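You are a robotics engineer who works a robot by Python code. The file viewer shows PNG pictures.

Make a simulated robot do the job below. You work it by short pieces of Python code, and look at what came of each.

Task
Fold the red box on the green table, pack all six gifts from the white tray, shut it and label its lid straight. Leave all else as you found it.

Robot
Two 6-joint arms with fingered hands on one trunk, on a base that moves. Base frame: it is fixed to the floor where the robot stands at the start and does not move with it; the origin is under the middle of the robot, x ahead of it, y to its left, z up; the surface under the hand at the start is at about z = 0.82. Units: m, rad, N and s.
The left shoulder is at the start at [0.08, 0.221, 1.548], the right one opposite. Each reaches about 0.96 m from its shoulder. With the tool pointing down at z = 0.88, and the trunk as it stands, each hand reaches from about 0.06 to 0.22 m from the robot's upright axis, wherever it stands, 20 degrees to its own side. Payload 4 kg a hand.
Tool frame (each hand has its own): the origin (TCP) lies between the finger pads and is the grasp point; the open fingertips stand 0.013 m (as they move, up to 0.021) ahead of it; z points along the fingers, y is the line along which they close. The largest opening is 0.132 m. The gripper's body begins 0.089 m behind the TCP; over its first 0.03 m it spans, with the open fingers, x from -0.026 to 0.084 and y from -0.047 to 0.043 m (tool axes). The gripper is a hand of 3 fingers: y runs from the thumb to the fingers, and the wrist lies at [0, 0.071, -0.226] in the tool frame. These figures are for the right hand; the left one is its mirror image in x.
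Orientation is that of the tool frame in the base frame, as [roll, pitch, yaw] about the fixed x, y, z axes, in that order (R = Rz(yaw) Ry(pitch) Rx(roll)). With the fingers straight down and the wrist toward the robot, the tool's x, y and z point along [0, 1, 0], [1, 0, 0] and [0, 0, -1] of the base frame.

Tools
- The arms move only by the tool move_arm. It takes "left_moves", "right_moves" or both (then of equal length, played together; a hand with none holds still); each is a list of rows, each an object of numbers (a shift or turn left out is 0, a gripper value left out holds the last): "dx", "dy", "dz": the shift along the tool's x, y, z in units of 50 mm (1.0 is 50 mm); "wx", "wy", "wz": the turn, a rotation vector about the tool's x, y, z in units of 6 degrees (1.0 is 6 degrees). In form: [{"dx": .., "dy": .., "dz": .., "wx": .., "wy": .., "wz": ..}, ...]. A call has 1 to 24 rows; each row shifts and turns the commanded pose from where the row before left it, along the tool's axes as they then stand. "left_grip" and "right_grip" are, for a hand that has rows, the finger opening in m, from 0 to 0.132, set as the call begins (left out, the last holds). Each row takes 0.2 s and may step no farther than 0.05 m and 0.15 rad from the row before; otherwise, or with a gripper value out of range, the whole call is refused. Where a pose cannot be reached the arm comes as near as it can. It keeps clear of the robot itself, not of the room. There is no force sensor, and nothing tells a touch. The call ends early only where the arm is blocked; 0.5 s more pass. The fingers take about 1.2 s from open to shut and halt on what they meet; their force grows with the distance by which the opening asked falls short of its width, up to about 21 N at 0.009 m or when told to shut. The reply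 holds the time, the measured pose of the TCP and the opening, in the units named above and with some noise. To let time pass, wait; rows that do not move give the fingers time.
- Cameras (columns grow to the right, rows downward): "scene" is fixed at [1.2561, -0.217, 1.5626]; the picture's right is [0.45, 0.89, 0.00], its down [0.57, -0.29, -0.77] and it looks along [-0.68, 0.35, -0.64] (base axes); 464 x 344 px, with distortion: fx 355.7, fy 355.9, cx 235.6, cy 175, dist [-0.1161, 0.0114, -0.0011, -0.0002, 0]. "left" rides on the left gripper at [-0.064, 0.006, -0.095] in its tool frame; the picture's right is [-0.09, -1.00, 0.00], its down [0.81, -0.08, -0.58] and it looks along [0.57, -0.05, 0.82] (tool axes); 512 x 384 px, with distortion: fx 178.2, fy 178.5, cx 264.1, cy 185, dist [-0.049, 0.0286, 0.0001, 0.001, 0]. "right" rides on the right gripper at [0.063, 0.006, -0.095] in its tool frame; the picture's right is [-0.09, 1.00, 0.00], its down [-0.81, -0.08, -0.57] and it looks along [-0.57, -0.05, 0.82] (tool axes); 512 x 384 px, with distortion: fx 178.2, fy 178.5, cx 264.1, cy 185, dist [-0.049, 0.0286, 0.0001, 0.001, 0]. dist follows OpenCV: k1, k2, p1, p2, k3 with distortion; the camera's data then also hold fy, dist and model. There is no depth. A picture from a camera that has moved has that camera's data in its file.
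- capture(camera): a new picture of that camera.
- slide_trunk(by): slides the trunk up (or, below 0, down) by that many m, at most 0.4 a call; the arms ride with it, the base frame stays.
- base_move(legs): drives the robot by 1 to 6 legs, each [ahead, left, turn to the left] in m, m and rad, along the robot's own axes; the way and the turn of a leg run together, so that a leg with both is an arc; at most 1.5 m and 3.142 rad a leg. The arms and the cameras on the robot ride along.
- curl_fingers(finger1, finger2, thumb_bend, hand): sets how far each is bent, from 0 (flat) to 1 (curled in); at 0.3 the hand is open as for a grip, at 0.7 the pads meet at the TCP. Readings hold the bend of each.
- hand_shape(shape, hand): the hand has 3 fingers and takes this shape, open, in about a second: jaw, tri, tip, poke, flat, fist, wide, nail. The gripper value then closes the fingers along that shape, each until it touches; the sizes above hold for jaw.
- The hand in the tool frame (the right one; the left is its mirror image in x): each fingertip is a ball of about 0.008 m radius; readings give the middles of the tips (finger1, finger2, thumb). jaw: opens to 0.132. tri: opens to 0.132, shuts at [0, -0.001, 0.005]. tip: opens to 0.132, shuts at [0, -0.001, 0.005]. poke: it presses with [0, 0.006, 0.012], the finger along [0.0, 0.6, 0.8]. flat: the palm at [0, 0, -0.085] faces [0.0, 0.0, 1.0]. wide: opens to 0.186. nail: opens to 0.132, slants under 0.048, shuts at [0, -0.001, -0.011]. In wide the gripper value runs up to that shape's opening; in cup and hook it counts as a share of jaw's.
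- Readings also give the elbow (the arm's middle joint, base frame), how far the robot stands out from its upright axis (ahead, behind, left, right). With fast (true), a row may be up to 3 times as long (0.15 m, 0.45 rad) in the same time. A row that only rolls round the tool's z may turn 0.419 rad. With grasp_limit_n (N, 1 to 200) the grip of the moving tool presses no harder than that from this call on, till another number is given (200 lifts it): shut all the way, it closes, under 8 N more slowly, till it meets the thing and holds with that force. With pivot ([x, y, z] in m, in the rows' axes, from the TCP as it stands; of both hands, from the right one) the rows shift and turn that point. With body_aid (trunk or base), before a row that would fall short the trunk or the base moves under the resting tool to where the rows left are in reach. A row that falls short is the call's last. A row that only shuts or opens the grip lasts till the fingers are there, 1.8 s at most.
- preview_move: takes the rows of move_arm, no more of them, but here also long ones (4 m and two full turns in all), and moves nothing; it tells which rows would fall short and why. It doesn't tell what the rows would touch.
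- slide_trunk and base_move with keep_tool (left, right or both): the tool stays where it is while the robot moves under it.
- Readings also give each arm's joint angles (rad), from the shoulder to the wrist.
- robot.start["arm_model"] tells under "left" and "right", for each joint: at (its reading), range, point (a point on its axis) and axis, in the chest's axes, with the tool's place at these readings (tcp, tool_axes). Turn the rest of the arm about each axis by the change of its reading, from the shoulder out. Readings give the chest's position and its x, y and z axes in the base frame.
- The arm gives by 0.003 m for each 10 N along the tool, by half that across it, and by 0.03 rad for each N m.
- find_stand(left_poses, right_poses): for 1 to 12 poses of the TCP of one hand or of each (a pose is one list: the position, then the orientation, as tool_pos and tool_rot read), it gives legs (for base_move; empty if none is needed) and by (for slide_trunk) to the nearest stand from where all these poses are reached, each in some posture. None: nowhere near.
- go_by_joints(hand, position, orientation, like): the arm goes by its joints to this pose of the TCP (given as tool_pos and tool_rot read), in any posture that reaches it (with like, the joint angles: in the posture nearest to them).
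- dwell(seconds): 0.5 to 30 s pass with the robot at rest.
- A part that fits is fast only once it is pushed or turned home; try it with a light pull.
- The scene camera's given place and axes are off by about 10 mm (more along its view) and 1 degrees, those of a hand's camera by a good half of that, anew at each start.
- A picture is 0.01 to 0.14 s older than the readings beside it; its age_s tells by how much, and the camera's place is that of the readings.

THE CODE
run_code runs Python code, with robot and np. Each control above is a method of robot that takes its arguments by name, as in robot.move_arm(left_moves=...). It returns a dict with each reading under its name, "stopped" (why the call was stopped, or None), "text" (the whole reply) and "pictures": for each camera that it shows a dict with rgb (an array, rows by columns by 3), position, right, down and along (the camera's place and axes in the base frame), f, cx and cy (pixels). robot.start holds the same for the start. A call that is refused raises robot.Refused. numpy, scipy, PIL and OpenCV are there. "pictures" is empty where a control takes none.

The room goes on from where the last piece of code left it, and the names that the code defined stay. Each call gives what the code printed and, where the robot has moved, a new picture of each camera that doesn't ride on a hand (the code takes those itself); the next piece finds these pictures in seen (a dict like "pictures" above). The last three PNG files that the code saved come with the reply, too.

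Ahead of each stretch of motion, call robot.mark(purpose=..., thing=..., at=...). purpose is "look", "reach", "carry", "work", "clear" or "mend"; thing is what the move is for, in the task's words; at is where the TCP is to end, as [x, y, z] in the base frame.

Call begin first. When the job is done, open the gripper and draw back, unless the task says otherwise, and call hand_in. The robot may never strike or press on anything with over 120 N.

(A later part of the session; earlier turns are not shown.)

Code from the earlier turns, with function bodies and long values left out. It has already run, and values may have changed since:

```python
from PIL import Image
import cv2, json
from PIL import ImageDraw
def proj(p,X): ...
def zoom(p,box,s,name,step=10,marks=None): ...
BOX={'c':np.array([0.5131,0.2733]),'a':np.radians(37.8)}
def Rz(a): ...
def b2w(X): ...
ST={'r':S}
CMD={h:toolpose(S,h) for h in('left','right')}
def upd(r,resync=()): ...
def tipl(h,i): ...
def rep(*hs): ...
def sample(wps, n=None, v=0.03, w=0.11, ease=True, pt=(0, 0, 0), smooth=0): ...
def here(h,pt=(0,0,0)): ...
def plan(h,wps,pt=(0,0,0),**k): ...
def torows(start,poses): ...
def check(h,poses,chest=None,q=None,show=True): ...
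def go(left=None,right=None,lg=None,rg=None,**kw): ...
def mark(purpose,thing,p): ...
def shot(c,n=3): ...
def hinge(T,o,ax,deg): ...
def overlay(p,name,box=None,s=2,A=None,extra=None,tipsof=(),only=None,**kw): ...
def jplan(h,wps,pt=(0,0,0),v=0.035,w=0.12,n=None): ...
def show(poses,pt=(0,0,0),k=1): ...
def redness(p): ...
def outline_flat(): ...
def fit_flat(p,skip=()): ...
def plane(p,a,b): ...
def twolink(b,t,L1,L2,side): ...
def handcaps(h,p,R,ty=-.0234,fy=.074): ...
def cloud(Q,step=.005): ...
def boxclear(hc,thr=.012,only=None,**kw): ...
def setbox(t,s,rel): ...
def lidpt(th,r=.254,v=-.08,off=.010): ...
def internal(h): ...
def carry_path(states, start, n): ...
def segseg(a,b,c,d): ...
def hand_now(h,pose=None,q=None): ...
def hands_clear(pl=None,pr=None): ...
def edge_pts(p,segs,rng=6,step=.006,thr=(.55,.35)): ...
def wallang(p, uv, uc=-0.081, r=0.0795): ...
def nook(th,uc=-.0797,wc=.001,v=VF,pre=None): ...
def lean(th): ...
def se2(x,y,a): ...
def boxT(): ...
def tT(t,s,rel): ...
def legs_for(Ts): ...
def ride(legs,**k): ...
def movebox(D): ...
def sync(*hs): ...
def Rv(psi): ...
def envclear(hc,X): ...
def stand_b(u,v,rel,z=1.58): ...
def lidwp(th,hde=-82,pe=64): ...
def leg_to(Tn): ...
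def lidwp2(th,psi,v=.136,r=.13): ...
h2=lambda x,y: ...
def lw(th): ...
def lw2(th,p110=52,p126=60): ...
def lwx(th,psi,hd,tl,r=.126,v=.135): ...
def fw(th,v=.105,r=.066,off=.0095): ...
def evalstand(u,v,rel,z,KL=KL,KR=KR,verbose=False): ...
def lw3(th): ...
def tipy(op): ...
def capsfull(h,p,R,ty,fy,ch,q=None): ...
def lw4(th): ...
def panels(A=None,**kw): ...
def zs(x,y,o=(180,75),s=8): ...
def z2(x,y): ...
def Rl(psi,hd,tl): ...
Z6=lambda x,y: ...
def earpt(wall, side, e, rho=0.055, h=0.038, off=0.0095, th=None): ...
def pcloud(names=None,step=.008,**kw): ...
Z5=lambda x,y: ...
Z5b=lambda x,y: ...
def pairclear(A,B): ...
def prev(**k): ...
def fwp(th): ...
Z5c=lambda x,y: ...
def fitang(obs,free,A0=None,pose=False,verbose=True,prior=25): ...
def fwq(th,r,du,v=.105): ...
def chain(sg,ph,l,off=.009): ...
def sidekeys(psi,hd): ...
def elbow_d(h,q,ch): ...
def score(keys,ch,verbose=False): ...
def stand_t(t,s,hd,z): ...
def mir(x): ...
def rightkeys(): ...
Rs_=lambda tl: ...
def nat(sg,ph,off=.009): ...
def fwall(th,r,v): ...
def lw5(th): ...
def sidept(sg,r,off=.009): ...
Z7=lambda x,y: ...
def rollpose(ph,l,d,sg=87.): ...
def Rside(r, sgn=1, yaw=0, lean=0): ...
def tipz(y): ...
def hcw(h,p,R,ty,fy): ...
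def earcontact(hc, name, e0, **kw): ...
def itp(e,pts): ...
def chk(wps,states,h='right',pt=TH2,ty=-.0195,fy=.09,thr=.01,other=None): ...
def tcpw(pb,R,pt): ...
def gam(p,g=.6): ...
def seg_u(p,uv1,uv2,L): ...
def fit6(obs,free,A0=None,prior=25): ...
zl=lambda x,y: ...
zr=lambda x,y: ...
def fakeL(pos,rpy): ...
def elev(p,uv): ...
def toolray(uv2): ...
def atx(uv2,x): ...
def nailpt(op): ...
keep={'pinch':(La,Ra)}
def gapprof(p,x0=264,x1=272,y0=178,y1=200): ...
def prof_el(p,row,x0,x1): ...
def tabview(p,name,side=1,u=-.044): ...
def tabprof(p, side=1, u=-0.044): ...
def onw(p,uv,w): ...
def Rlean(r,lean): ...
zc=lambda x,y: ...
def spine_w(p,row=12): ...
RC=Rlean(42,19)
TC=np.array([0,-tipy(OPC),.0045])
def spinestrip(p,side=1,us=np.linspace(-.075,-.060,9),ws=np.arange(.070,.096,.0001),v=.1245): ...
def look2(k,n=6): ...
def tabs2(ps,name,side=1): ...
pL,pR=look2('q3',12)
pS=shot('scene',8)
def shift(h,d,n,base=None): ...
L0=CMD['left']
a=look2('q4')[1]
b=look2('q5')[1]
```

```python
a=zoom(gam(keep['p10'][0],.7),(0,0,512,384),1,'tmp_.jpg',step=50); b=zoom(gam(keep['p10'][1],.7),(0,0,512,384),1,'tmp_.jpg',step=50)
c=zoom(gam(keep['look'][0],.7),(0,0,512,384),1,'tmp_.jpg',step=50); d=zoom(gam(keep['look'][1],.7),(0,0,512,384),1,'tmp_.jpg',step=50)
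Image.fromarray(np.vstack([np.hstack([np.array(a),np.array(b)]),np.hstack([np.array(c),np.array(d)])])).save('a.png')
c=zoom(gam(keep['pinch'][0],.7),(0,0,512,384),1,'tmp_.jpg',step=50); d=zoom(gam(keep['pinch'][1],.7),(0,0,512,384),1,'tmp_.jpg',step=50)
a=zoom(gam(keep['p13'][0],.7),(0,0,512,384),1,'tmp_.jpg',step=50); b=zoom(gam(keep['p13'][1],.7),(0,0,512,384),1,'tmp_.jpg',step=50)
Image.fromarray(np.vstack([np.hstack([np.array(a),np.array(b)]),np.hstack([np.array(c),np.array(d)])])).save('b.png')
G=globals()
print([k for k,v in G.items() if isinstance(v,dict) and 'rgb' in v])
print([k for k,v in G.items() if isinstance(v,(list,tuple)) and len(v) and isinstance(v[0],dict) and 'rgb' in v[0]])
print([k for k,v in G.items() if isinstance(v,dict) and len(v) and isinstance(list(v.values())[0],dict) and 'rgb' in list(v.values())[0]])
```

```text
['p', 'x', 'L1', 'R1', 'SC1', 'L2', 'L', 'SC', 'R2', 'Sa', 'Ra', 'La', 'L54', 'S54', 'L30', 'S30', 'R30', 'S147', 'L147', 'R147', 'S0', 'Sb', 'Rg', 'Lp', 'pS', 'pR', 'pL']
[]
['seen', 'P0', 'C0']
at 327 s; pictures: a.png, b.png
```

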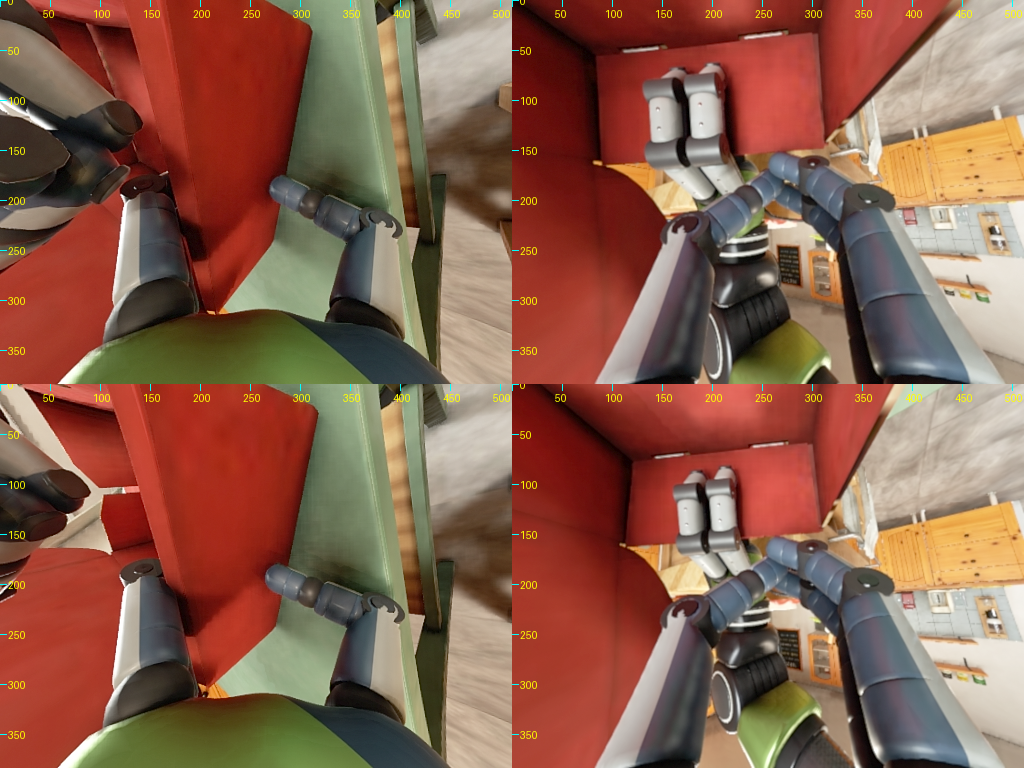

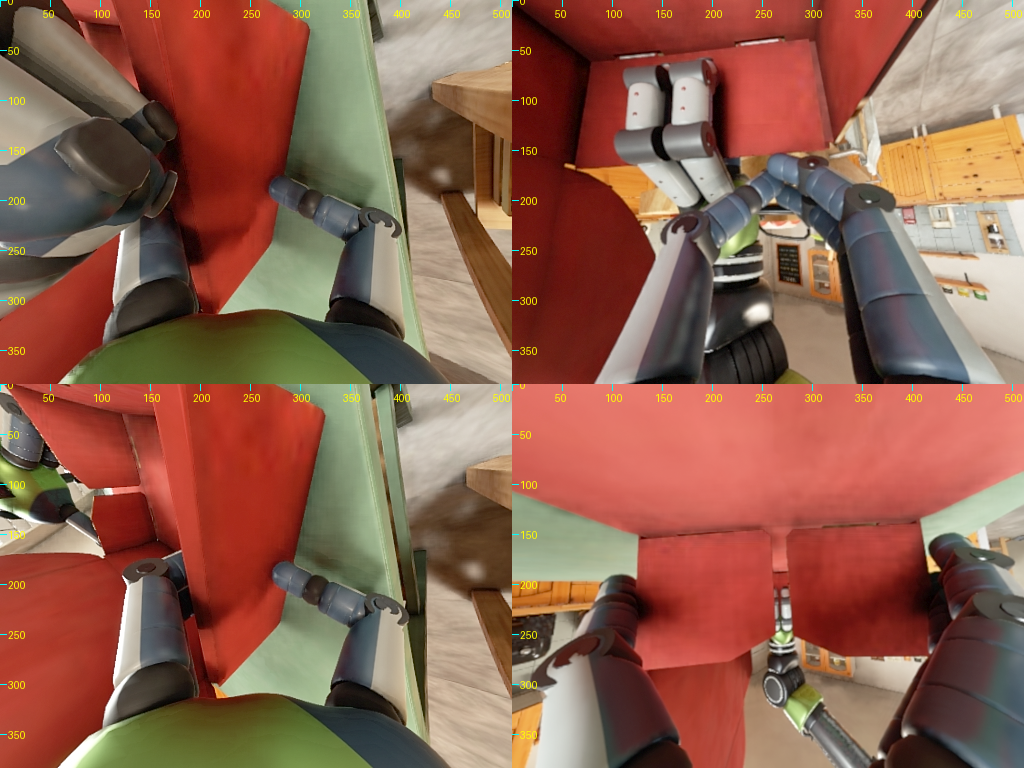

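```python
mark('work','red box: press the top of the left wall home',CMD['right'][0])
go(right=shift('right',(0,.0008,-.004),4))
rep(); a=look2('q6')[1]
tabs2([keep['q5'][1],a],'a.png')
zoom(gam(a,.7),(100,20,340,220),4,'b.png',step=20)
```

```text
left tcp(box) [ -0.6 115.5  15.2] err [-0.6 -1.1  2.5] [-1.1 -0.1  0. ] open 0.0133 bend [0.72, 0.72, 0.53] q [ 0.18  0.31  0.97 -0.11 -1.2  -2.2 ]
    tips(box) [[-12.9, 110.9, 31.5], [11.8, 110.6, 33.0], [-0.6, 134.9, 18.6]] local [[-12.3, 12.6, -11.3], [12.4, 13.6, -12.4], [0.0, -14.6, -13.2]]
right tcp(box) [-72.5 116.8  87.3] err [1.3 1.5 8.8] [ 0.5 -0.6 -0.1] open 0.0294 bend [0.61, 0.61, 0.61] q [-1.16  0.36  0.82 -1.42 -1.01 -0.58]
    tips(box) [[-89.4, 111.4, 69.2], [-95.1, 129.7, 83.7], [-49.0, 118.7, 92.8]] local [[11.7, 22.0, 4.7], [-12.3, 22.6, 5.6], [0.3, -24.0, 3.4]]
t 328.0 chest [-0.082, 0.1619, 1.5401] base [-0.0832, 0.1651, 0.161]
at 328 s; pictures: scene, a.png, b.png
```

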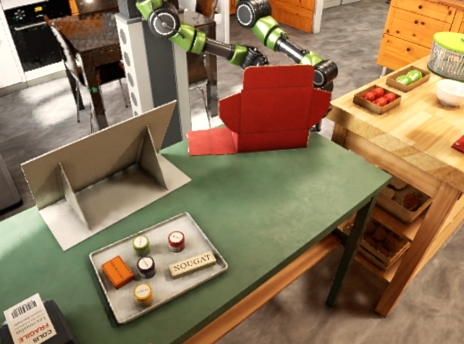

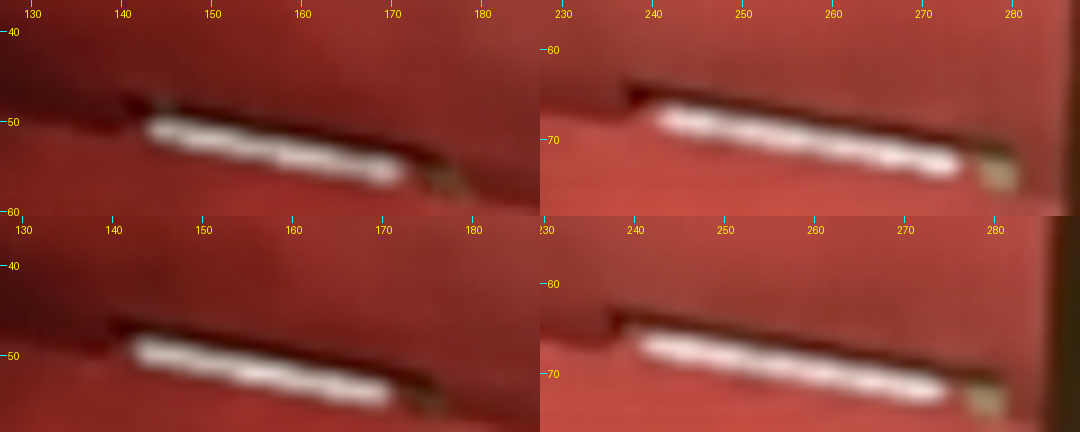

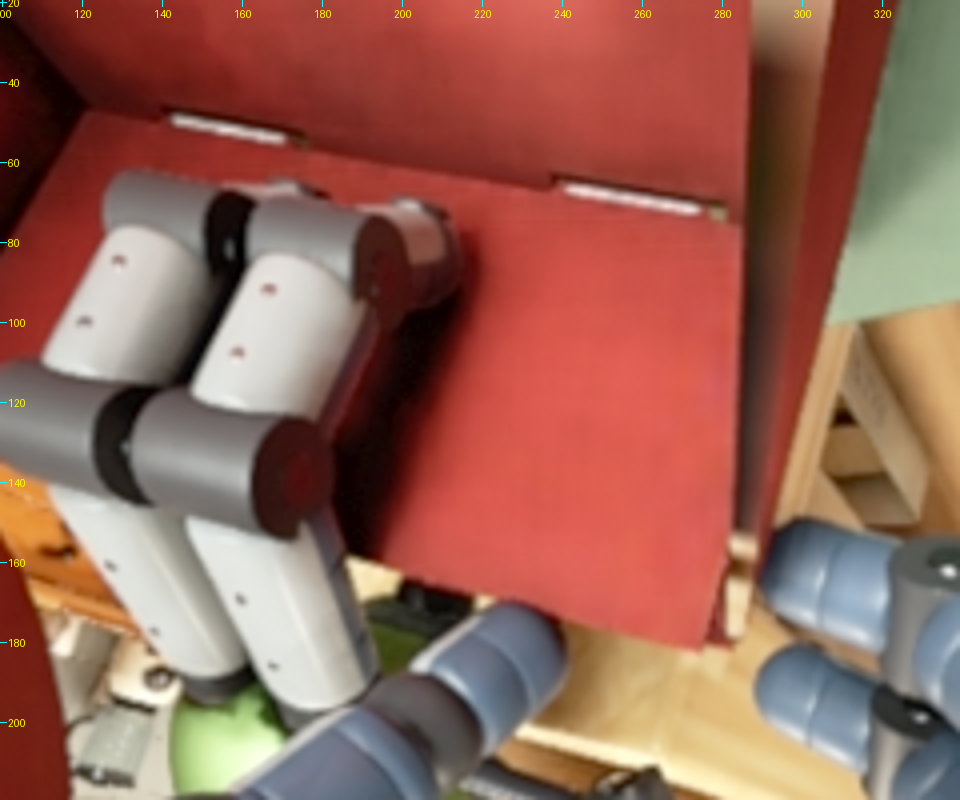

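```python
go(right=shift('right',(0,.001,-.004),4))
rep(); pL,a=look2('q7')
tabs2([keep['q6'][1],a],'a.png')
zoom(gam(a,.7),(100,20,340,220),4,'b.png',step=20)
zoom(gam(pL,.7),(40,60,240,260),5,'c.png',step=20)
```

```text
left tcp(box) [ -0.5 115.7  15.3] err [-0.5 -1.   2.6] [-1.1  0.  -0. ] open 0.0134 bend [0.72, 0.72, 0.53] q [ 0.18  0.32  0.97 -0.11 -1.2  -2.2 ]
    tips(box) [[-13.3, 109.7, 32.7], [11.9, 110.8, 33.0], [-0.4, 135.1, 18.7]] local [[-12.8, 14.3, -11.5], [12.4, 13.6, -12.4], [0.0, -14.6, -13.2]]
right tcp(box) [-72.2 120.5  84.9] err [ 1.6  4.2 10.4] [ 0.6 -0.7 -0.2] open 0.0303 bend [0.62, 0.61, 0.61] q [-1.16  0.38  0.79 -1.44 -1.   -0.55]
    tips(box) [[-89.0, 115.3, 66.7], [-94.8, 133.5, 81.2], [-48.7, 122.4, 90.4]] local [[11.7, 21.9, 4.9], [-12.3, 22.6, 5.6], [0.3, -24.0, 3.4]]
t 329.3 chest [-0.0823, 0.1618, 1.5401] base [-0.0832, 0.1651, 0.161]
at 329 s; pictures: scene, a.png, b.png, c.png
```

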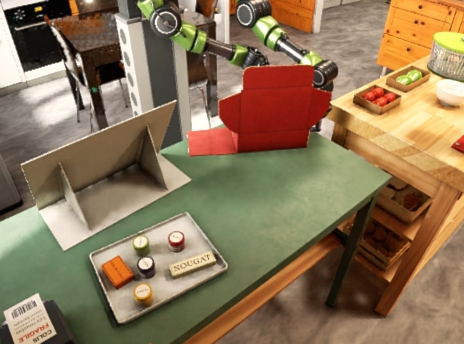

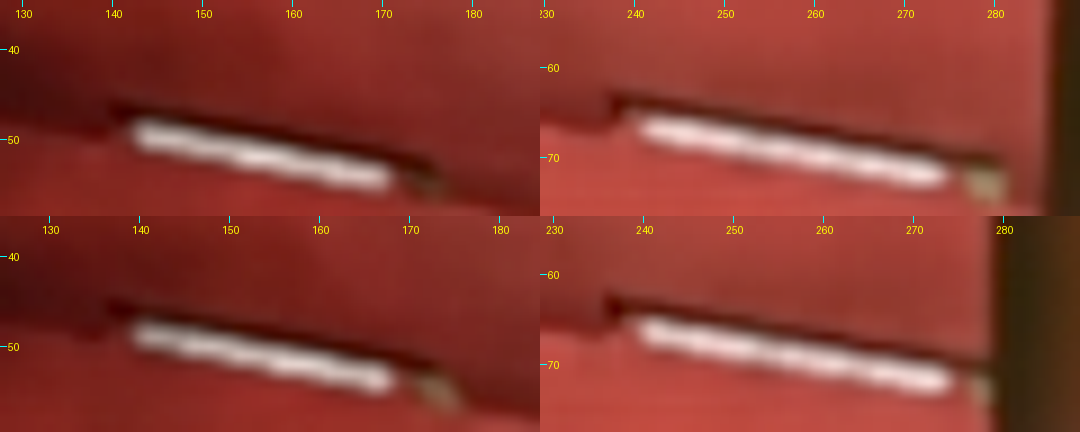

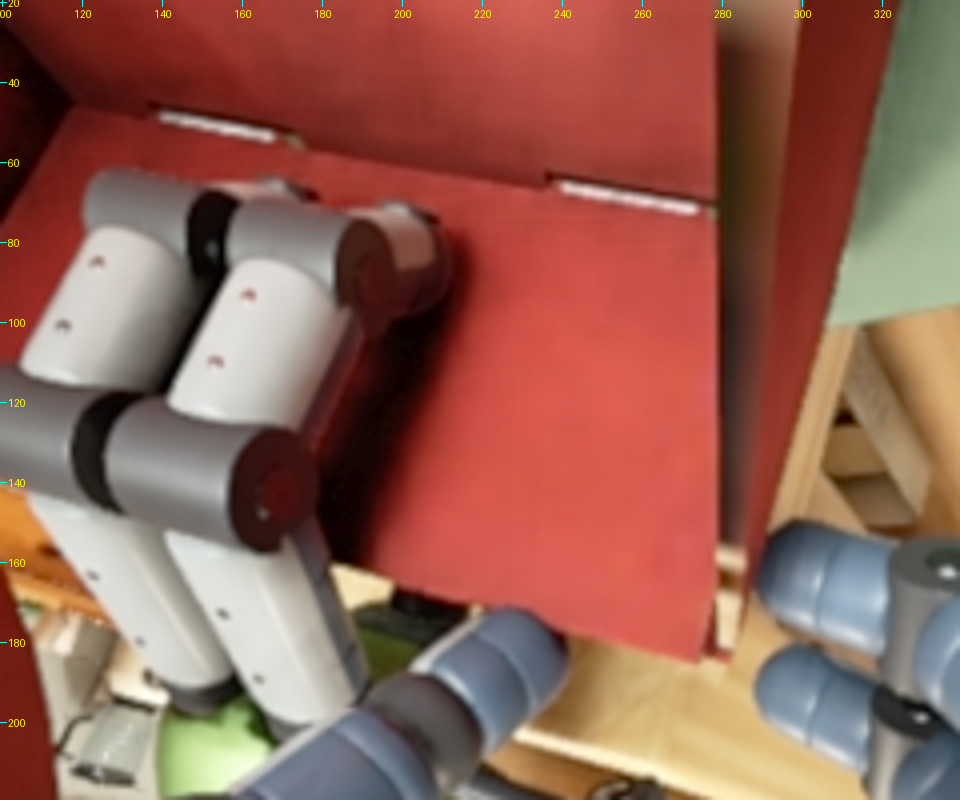

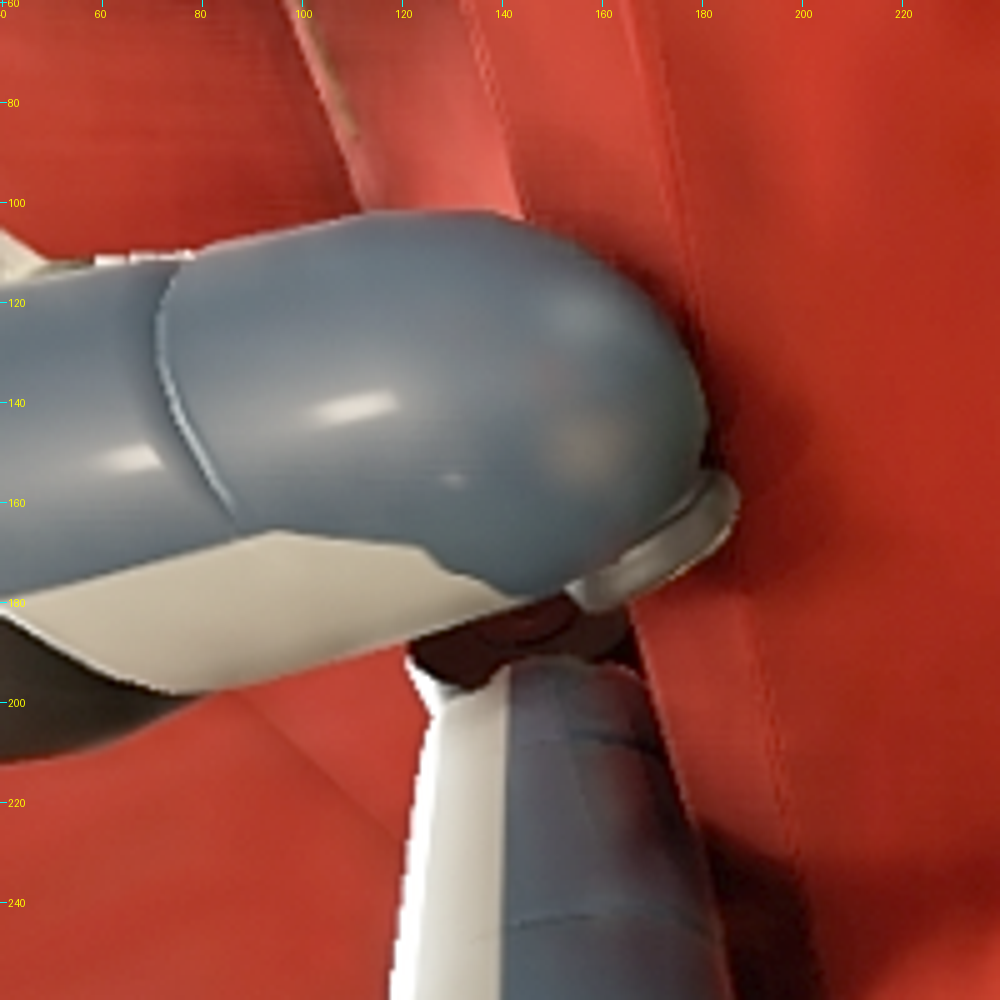

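```python
wps=[((-.0505,.1160,.0925),RC)]
P=plan('right',wps,pt=TC,n=5)
mark('mend','red box: ease the press on the left wall',P[-1][0])
go(right=P)
rep(); pL,pR=look2('q8')
a=zoom(gam(keep['p9'][0],.7),(100,0,330,330),2,'tmp_.jpg',step=20); b=zoom(gam(keep['p10'][0],.7),(100,0,330,330),2,'tmp_.jpg',step=20)
Image.fromarray(np.hstack([np.array(a),np.array(b)])).save('a.png')
a=zoom(gam(keep['p9'][1],.7),(70,10,350,190),3,'tmp_.jpg',step=20); b=zoom(gam(keep['p10'][1],.7),(70,10,350,190),3,'tmp_.jpg',step=20)
Image.fromarray(np.vstack([np.array(a),np.array(b)])).save('b.png')
zoom(gam(pR,.7),(100,20,340,220),4,'c.png',step=20)
```

```text
left tcp(box) [ -0.4 115.6  15.2] err [-0.4 -1.1  2.5] [-1.1  0.  -0. ] open 0.0128 bend [0.72, 0.72, 0.53] q [ 0.18  0.31  0.98 -0.12 -1.21 -2.2 ]
    tips(box) [[-12.4, 109.4, 31.8], [12.0, 110.7, 32.9], [-0.4, 135.0, 18.6]] local [[-12.0, 14.1, -10.7], [12.4, 13.6, -12.4], [0.0, -14.6, -13.2]]
right tcp(box) [-73.5 114.4  88. ] err [ 0.3  1.4 -0. ] [-0.1  0.2 -0. ] open 0.0274 bend [0.61, 0.61, 0.62] q [-1.15  0.34  0.88 -1.39 -1.   -0.62]
    tips(box) [[-92.0, 108.0, 69.4], [-96.2, 127.3, 84.6], [-50.5, 117.7, 91.6]] local [[12.6, 23.5, 4.4], [-12.3, 22.6, 5.6], [0.2, -22.9, 5.2]]
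t 330.8 chest [-0.0803, 0.1633, 1.5397] base [-0.0832, 0.1651, 0.161]
at 331 s; pictures: scene, a.png, b.png, c.png
```

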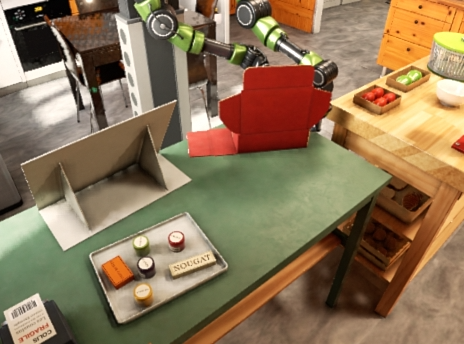

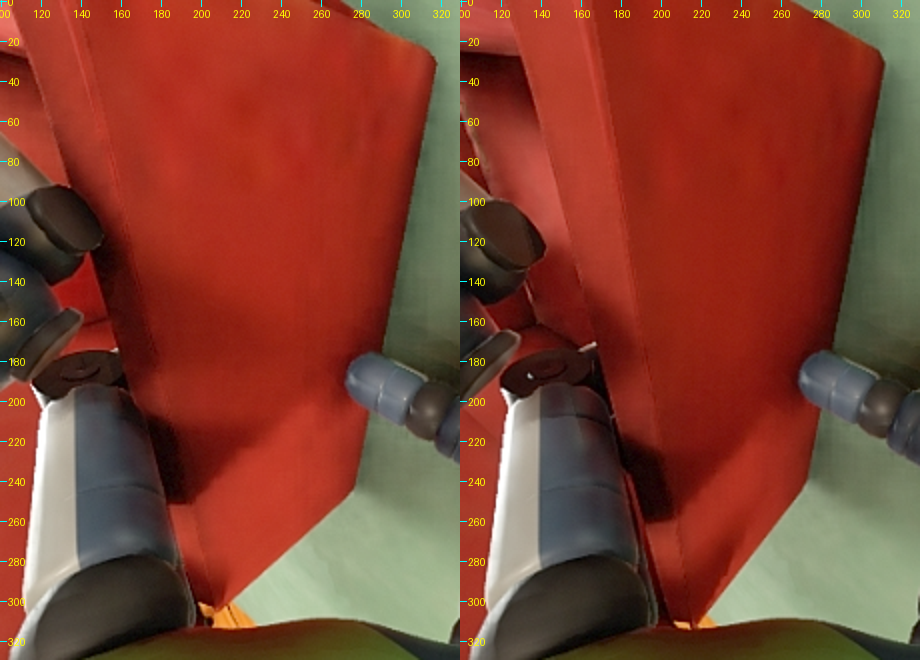

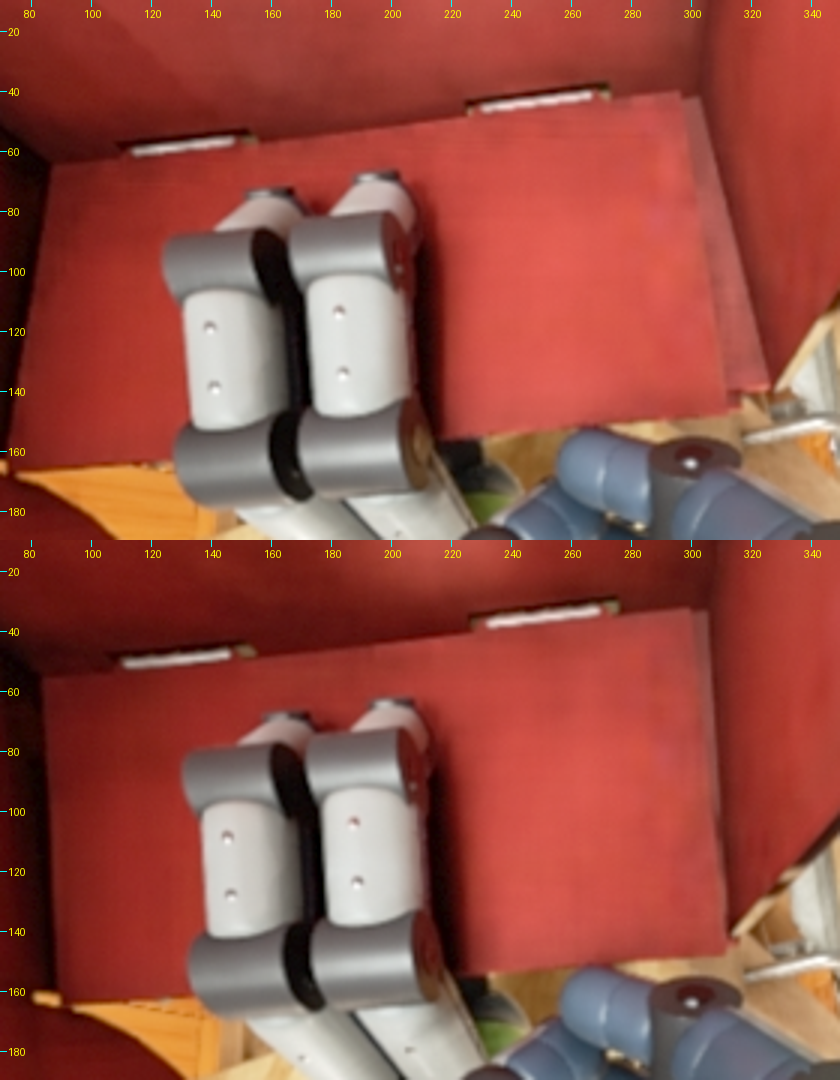

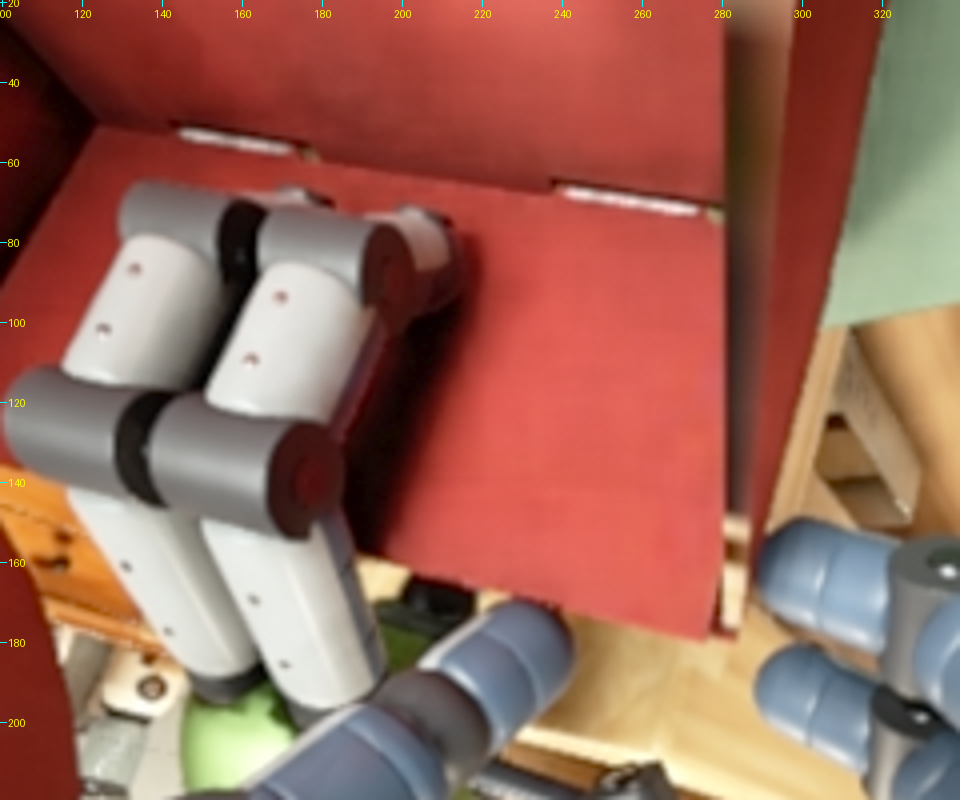

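```python
def edges(p,us=np.linspace(-.078,-.066,13)):
    ws=np.arange(.074,.092,.00005); o=spinestrip(p,us=us,ws=ws); g=o.sum(2)
    return ws,o
names=['p18','p1L','q2L','q3','q4','q5','q6','q7','q8']
rows=[]
for k in names:
    x=keep[k]; p=x[0] if isinstance(x,tuple) else x
    ws,o=edges(p); rows.append(np.clip((o-o.mean((0,1)))*3+128,0,255)); rows.append(np.zeros((1,)+o.shape[1:]))
im=Image.fromarray(np.vstack(rows).astype(np.uint8)).resize((360*3,len(names)*56),Image.BICUBIC); d=ImageDraw.Draw(im)
for i,k in enumerate(names): d.text((2,i*56+10),k,fill=(255,255,0))
for w in range(74,92,1): d.text(((w-74)*60,0),str(w),fill=(255,255,0))
im.save('a.png')
ims=[]
for k in ['p18','q2','q3','q6','q7','q8']:
    x=keep[k]; p=x[1] if isinstance(x,tuple) else x
    uv=proj(p,b2w([-.08,.118,.083])); ims.append(np.array(zoom(gam(p,.7),(int(uv[0])-15,int(uv[1])-20,int(uv[0])+15,int(uv[1])+10),12,'tmp_.jpg',step=5)))
Image.fromarray(np.vstack([np.hstack(ims[:3]),np.hstack(ims[3:])])).save('b.png')
```

```text
at 331 s; pictures: a.png, b.png
```

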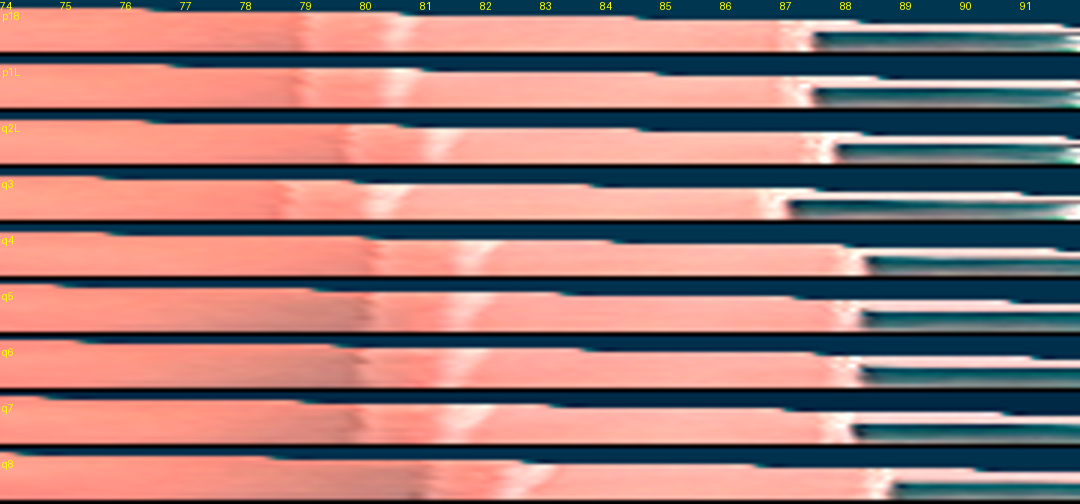

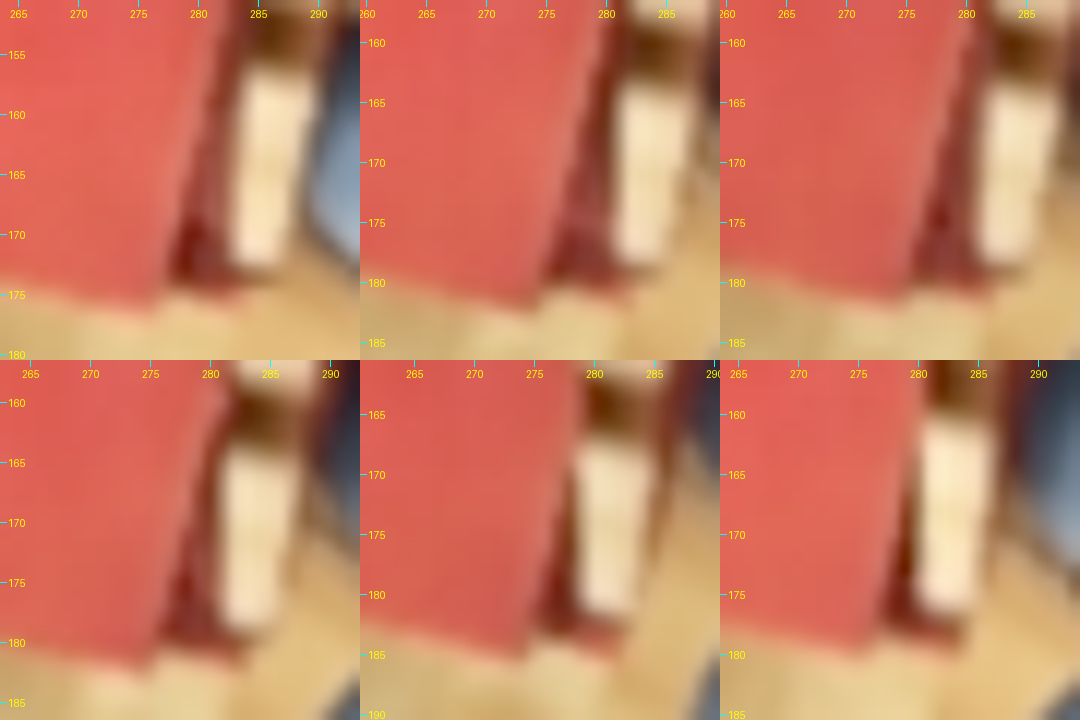

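```python
print(ST['r']['text']); print([k for k in ST['r']])
mark('mend','red box: let the left inner wall swing back to free it',CMD['left'][0])
upd(robot.curl_fingers(finger1=.64,finger2=.64,hand='left'))
rep(); pL,pR=look2('q9')
zoom(gam(pR,.7),(60,0,340,220),4,'a.png',step=20)
zoom(gam(pL,.7),(0,0,512,384),2,'b.png',step=50)
```

```text
clock: 330.8
left_tool_pos: [0.3848, 0.4902, 0.8345]
left_tool_rot: [2.578, 0.0, -0.335]
left_opening: 0.0128
left_shape: nail
left_bend: [0.72, 0.72, 0.53]
left_fingertips: [[-0.012, 0.0141, -0.0107], [0.0124, 0.0136, -0.0124], [0.0, -0.0146, -0.0132]]
left_joint angles: [0.175, 0.309, 0.0, 0.983, -0.115, -1.208, -2.201]
left_elbow: [0.1053, 0.4425, 1.1954]
right_tool_pos: [0.3154, 0.5131, 0.9073]
right_tool_rot: [-2.713, 0.685, -1.624]
right_opening: 0.0274
right_shape: wide
right_bend: [0.61, 0.61, 0.62]
right_fingertips: [[0.0126, 0.0235, 0.0044], [-0.0123, 0.0226, 0.0056], [0.0002, -0.0229, 0.0052]]
right_joint angles: [-1.154, 0.34, 0.0, 0.878, -1.388, -1.004, -0.62]
right_elbow: [0.0697, 0.1095, 1.1995]
right joints allow a turn about the tool's z of: [0.349, -1.396]
trunk travel left (down, up): [-0.792, 0.048]
robot x, y, heading: [-0.0832, 0.1651, 0.161]
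stands out: [0.592, 0.29, 0.357, 0.314]
chest position: [-0.0803, 0.1633, 1.5397]
chest axes: [[0.9874, 0.1581, -0.0017], [-0.1581, 0.9874, -0.0011], [0.0015, 0.0014, 1.0]]
['stopped', 'text', 'clock', 'left_tool_pos', 'left_tool_rot', 'left_opening', 'left_shape', 'left_bend', 'left_fingertips', 'left_joint angles', 'left_elbow', 'right_tool_pos', 'right_tool_rot', 'right_opening', 'right_shape', 'right_bend', 'right_fingertips', 'right_joint angles', 'right_elbow', "right joints allow a turn about the tool's z of", 'trunk travel left (down, up)', 'robot x, y, heading', 'stands out', 'chest position', 'chest axes', 'pictures']
left tcp(box) [  0.4 116.   15.3] err [ 0.4 -0.7  2.6] [-0.9  0.1  0.1] open 0.0234 bend [0.64, 0.65, 0.53] q [ 0.18  0.31  0.98 -0.12 -1.21 -2.2 ]
    tips(box) [[-11.8, 97.9, 25.1], [12.4, 99.6, 26.3], [0.4, 135.3, 18.7]] local [[-12.2, 20.5, 1.3], [12.0, 19.7, -0.6], [0.0, -14.6, -13.2]]
right tcp(box) [-72.9 116.1  89.5] err [0.9 3.1 1.5] [-0.1  0.2  0. ] open 0.0307 bend [0.61, 0.61, 0.6] q [-1.15  0.34  0.88 -1.39 -1.   -0.62]
    tips(box) [[-91.4, 109.6, 70.9], [-95.6, 129.0, 86.0], [-48.9, 119.2, 94.5]] local [[12.6, 23.5, 4.4], [-12.3, 22.6, 5.6], [-0.3, -24.3, 4.3]]
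t 332.2 chest [-0.0815, 0.1643, 1.5404] base [-0.0832, 0.1651, 0.161]
at 333 s; pictures: scene, a.png, b.png
```

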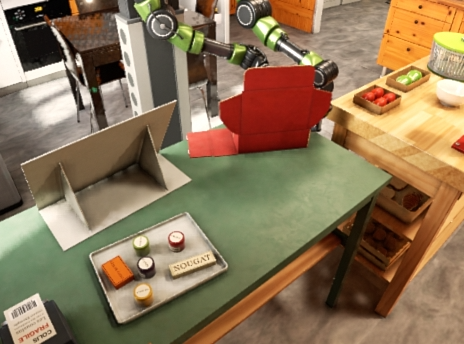

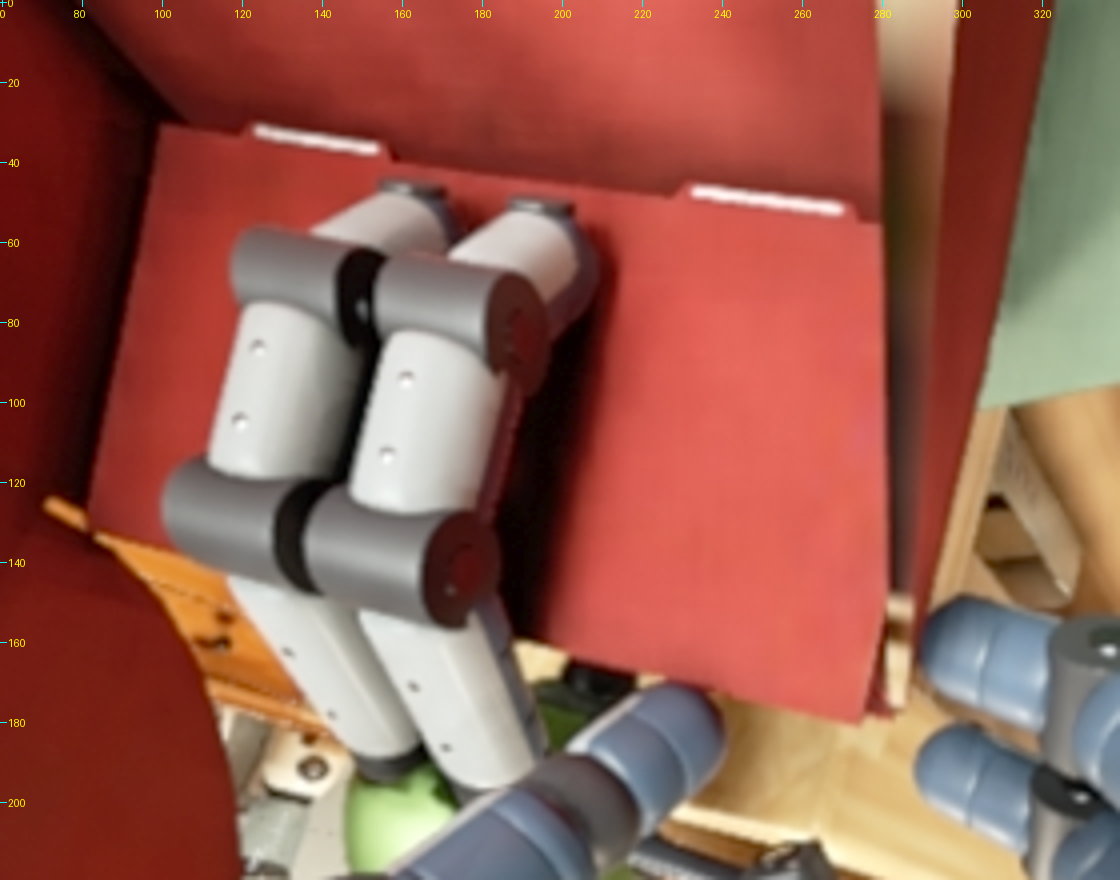

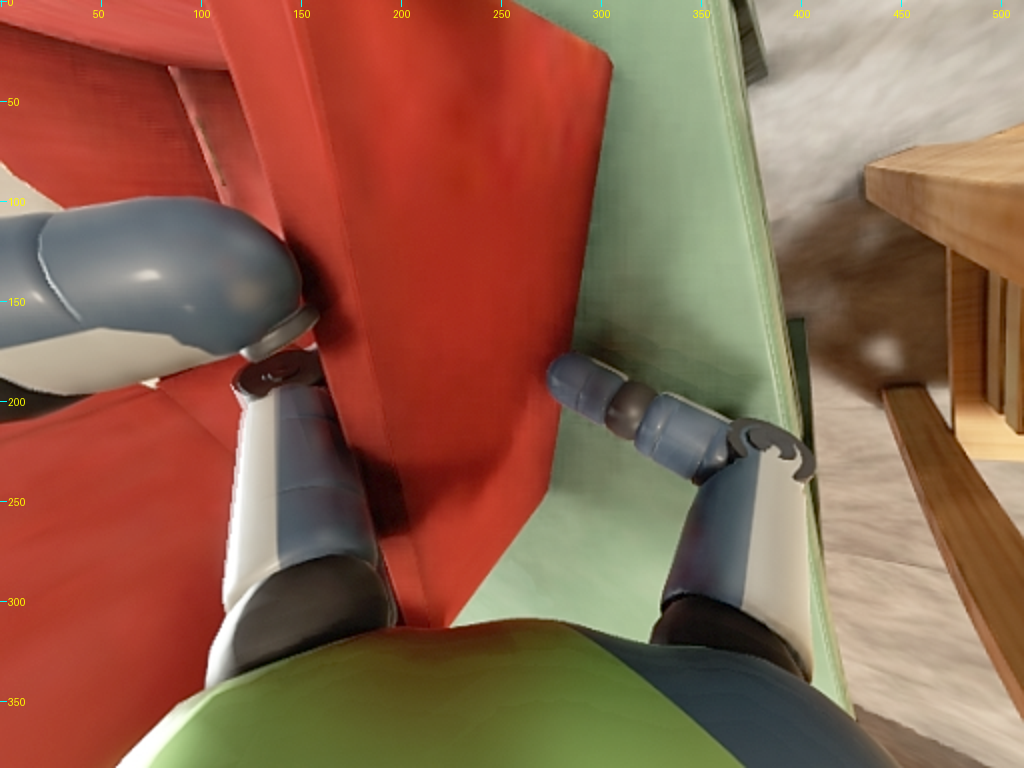

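```python
def strips(names,name='a.png'):
    rows=[]
    for k in names:
        x=keep[k]; p=x[0] if isinstance(x,tuple) else x
        ws,o=edges(p,us=np.linspace(-.072,-.062,13)); rows.append(np.clip((o-o.mean((0,1)))*3+128,0,255)); rows.append(np.zeros((1,)+o.shape[1:]))
    im=Image.fromarray(np.vstack(rows).astype(np.uint8)).resize((360*3,len(names)*56),Image.BICUBIC); d=ImageDraw.Draw(im)
    for i,k in enumerate(names): d.text((2,i*56+10),k,fill=(255,255,0))
    for w in range(74,92,1): d.text(((w-74)*60,0),str(w),fill=(255,255,0))
    im.save(name)
def corners(names,name='b.png'):
    ims=[]
    for k in names:
        x=keep[k]; p=x[1] if isinstance(x,tuple) else x
        uv=proj(p,b2w([-.08,.118,.083])); ims.append(np.array(zoom(gam(p,.7),(int(uv[0])-15,int(uv[1])-20,int(uv[0])+15,int(uv[1])+10),12,'tmp_.jpg',step=5)))
    Image.fromarray(np.hstack(ims)).save(name)
strips(['p18','q2L','q3','q7','q8','q9']); corners(['q3','q8','q9'])
tabs2([keep['q3'][1],keep['q8'][1]],'c.png')
```

```text
at 333 s; pictures: a.png, b.png, c.png
```

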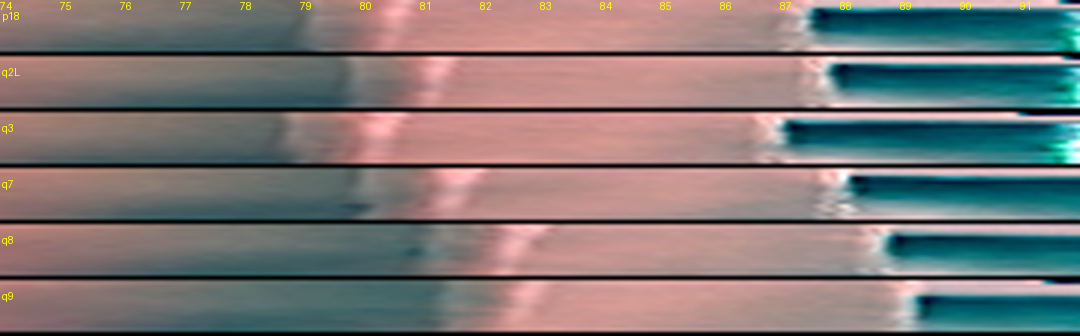

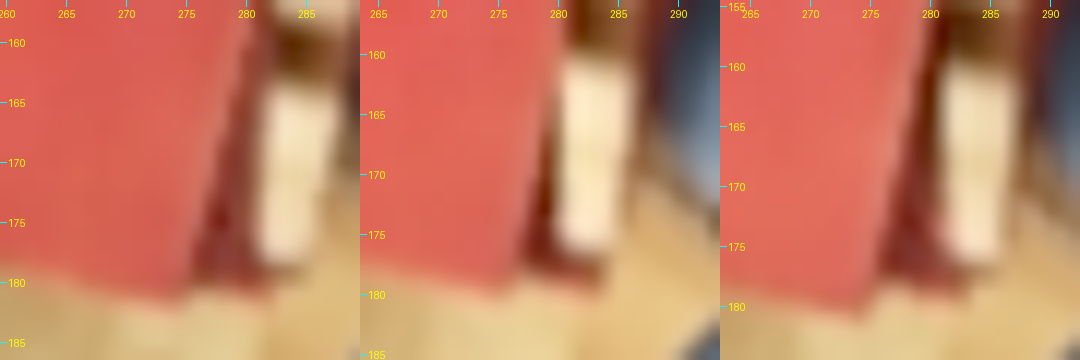

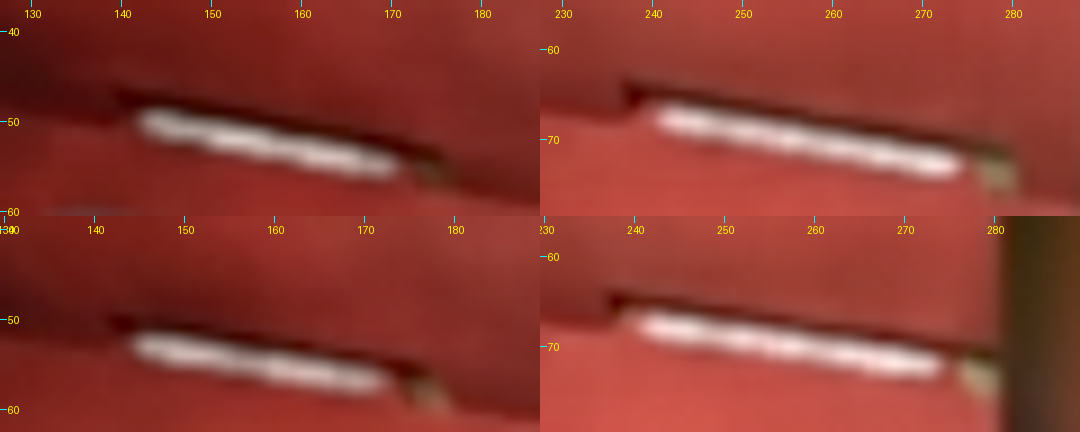

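```python
P=plan('right',[((-.0505,.1160,.0865),RC)],pt=TC,n=4)
mark('work','red box: press the top of the left wall down',P[-1][0])
go(right=P)
rep(); pL,pR=look2('q10')
strips(['q3','q7','q8','q9','q10']); corners(['q8','q9','q10'])
zoom(gam(pR,.7),(60,0,340,220),4,'c.png',step=20)
```

```text
left tcp(box) [  0.1 115.5  14.6] err [ 0.1 -1.1  1.9] [-1. -0.  0.] open 0.0235 bend [0.64, 0.64, 0.53] q [ 0.18  0.31  0.98 -0.12 -1.21 -2.2 ]
    tips(box) [[-12.3, 98.1, 26.5], [11.8, 97.7, 27.2], [0.1, 134.9, 18.0]] local [[-12.4, 21.1, -0.8], [11.7, 21.8, -1.2], [0.0, -14.6, -13.2]]
right tcp(box) [-74.  115.1  87.9] err [-0.2  2.1  5.9] [ 0.4 -0.3  0. ] open 0.0311 bend [0.61, 0.61, 0.6] q [-1.16  0.35  0.85 -1.41 -1.   -0.6 ]
    tips(box) [[-92.3, 108.8, 69.1], [-96.7, 128.0, 84.4], [-49.3, 118.0, 93.9]] local [[12.6, 23.5, 4.4], [-12.3, 22.6, 5.6], [-0.5, -25.3, 3.9]]
t 334.1 chest [-0.082, 0.1642, 1.5396] base [-0.0832, 0.1651, 0.161]
at 335 s; pictures: scene, a.png, b.png, c.png
```

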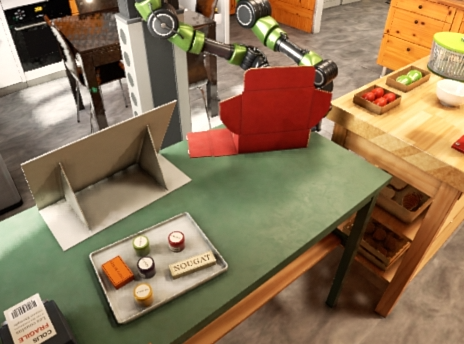

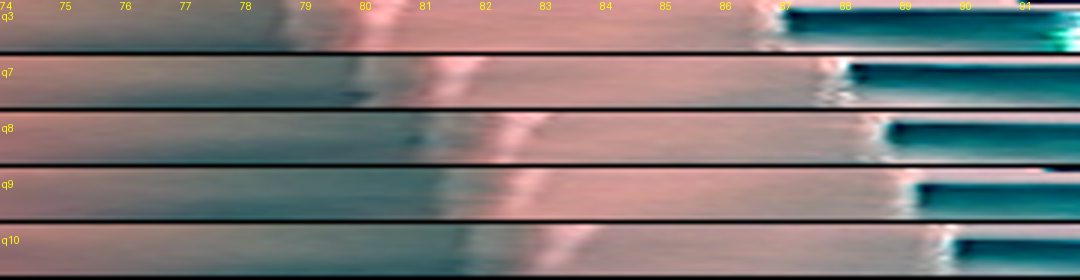

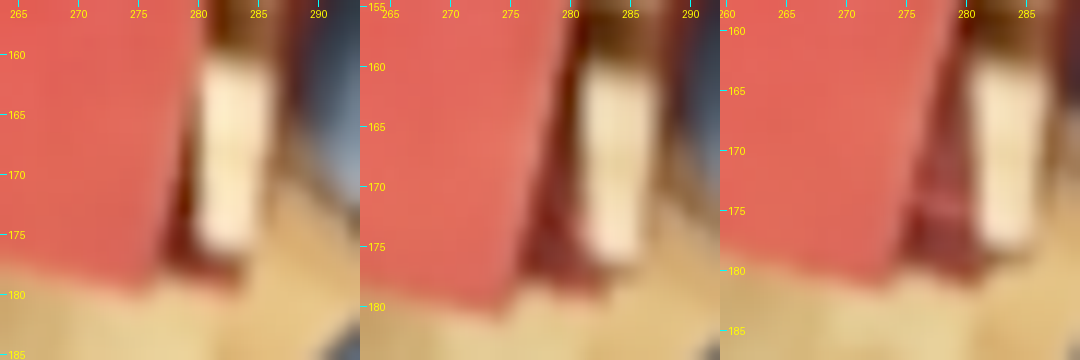

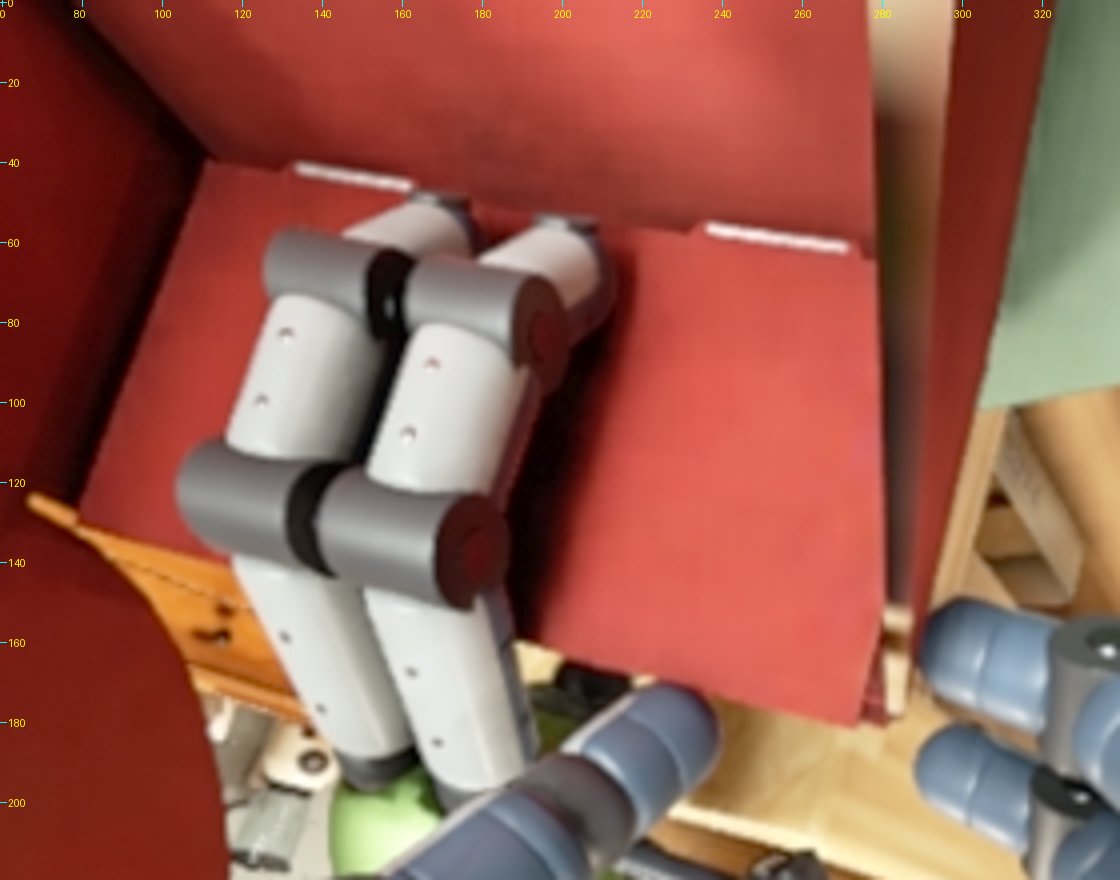

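```python
from scipy.optimize import least_squares
def samp(img,uv): 
    uv=np.asarray(uv,np.float32); return cv2.remap(img.astype(np.float32),uv[None,:,0],uv[None,:,1],cv2.INTER_CUBIC)[0]
def redgreen(p,a,b,n=12,half=10):
    # sub-pixel red/green edge between pixel points a and b
    a=np.array(a,float); b=np.array(b,float); d=(b-a)/np.linalg.norm(b-a); nn=np.array([-d[1],d[0]]); out=[]
    f=p['rgb'].astype(np.float32); g=(f[...,0]-f[...,1])/(f[...,0]+f[...,1]+1)
    for t in np.linspace(0,1,n):
        s=np.arange(-half,half,.1); uv=a+t*(b-a)+s[:,None]*nn; o=samp(f[...,1],uv); o2=np.convolve(np.abs(np.gradient(o)),np.ones(7),'same'); o2[:8]=0;o2[-8:]=0
        out.append(uv[o2.argmax()])
    return np.array(out)
for k in ['p9','p11','q9']:
    p=keep[k][0]; print(k,np.round(proj(p,b2w([[-.084,.1275,.0015],[.084,.1275,.0015],[.084,.1275,.0815],[-.07,.1275,.0815],[0,.1275,.0815]])),1).tolist())
ims=[np.array(zoom(gam(keep[k][0],.7),(100,0,220,130),4,'tmp_.jpg',step=10)) for k in ['p9','p11']]
Image.fromarray(np.hstack(ims)).save('a.png')
zoom(gam(keep['p9'][0],.6),(180,270,240,320),16,'b.png',step=5)
zoom(gam(keep['pinch'][0],.6),(150,0,220,50),14,'c.png',step=5)
```

```text
p9 [[316.8, 27.4], [274.2, 243.0], [205.7, 303.7], [140.6, 40.4], [186.8, 230.4]]
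p11 [[319.1, 28.1], [275.3, 242.0], [220.9, 316.6], [183.5, 44.2], [210.5, 246.3]]
q9 [[316.9, 24.5], [273.3, 243.8], [216.1, 320.1], [165.9, 34.6], [202.8, 249.0]]
at 335 s; pictures: a.png, b.png, c.png
```

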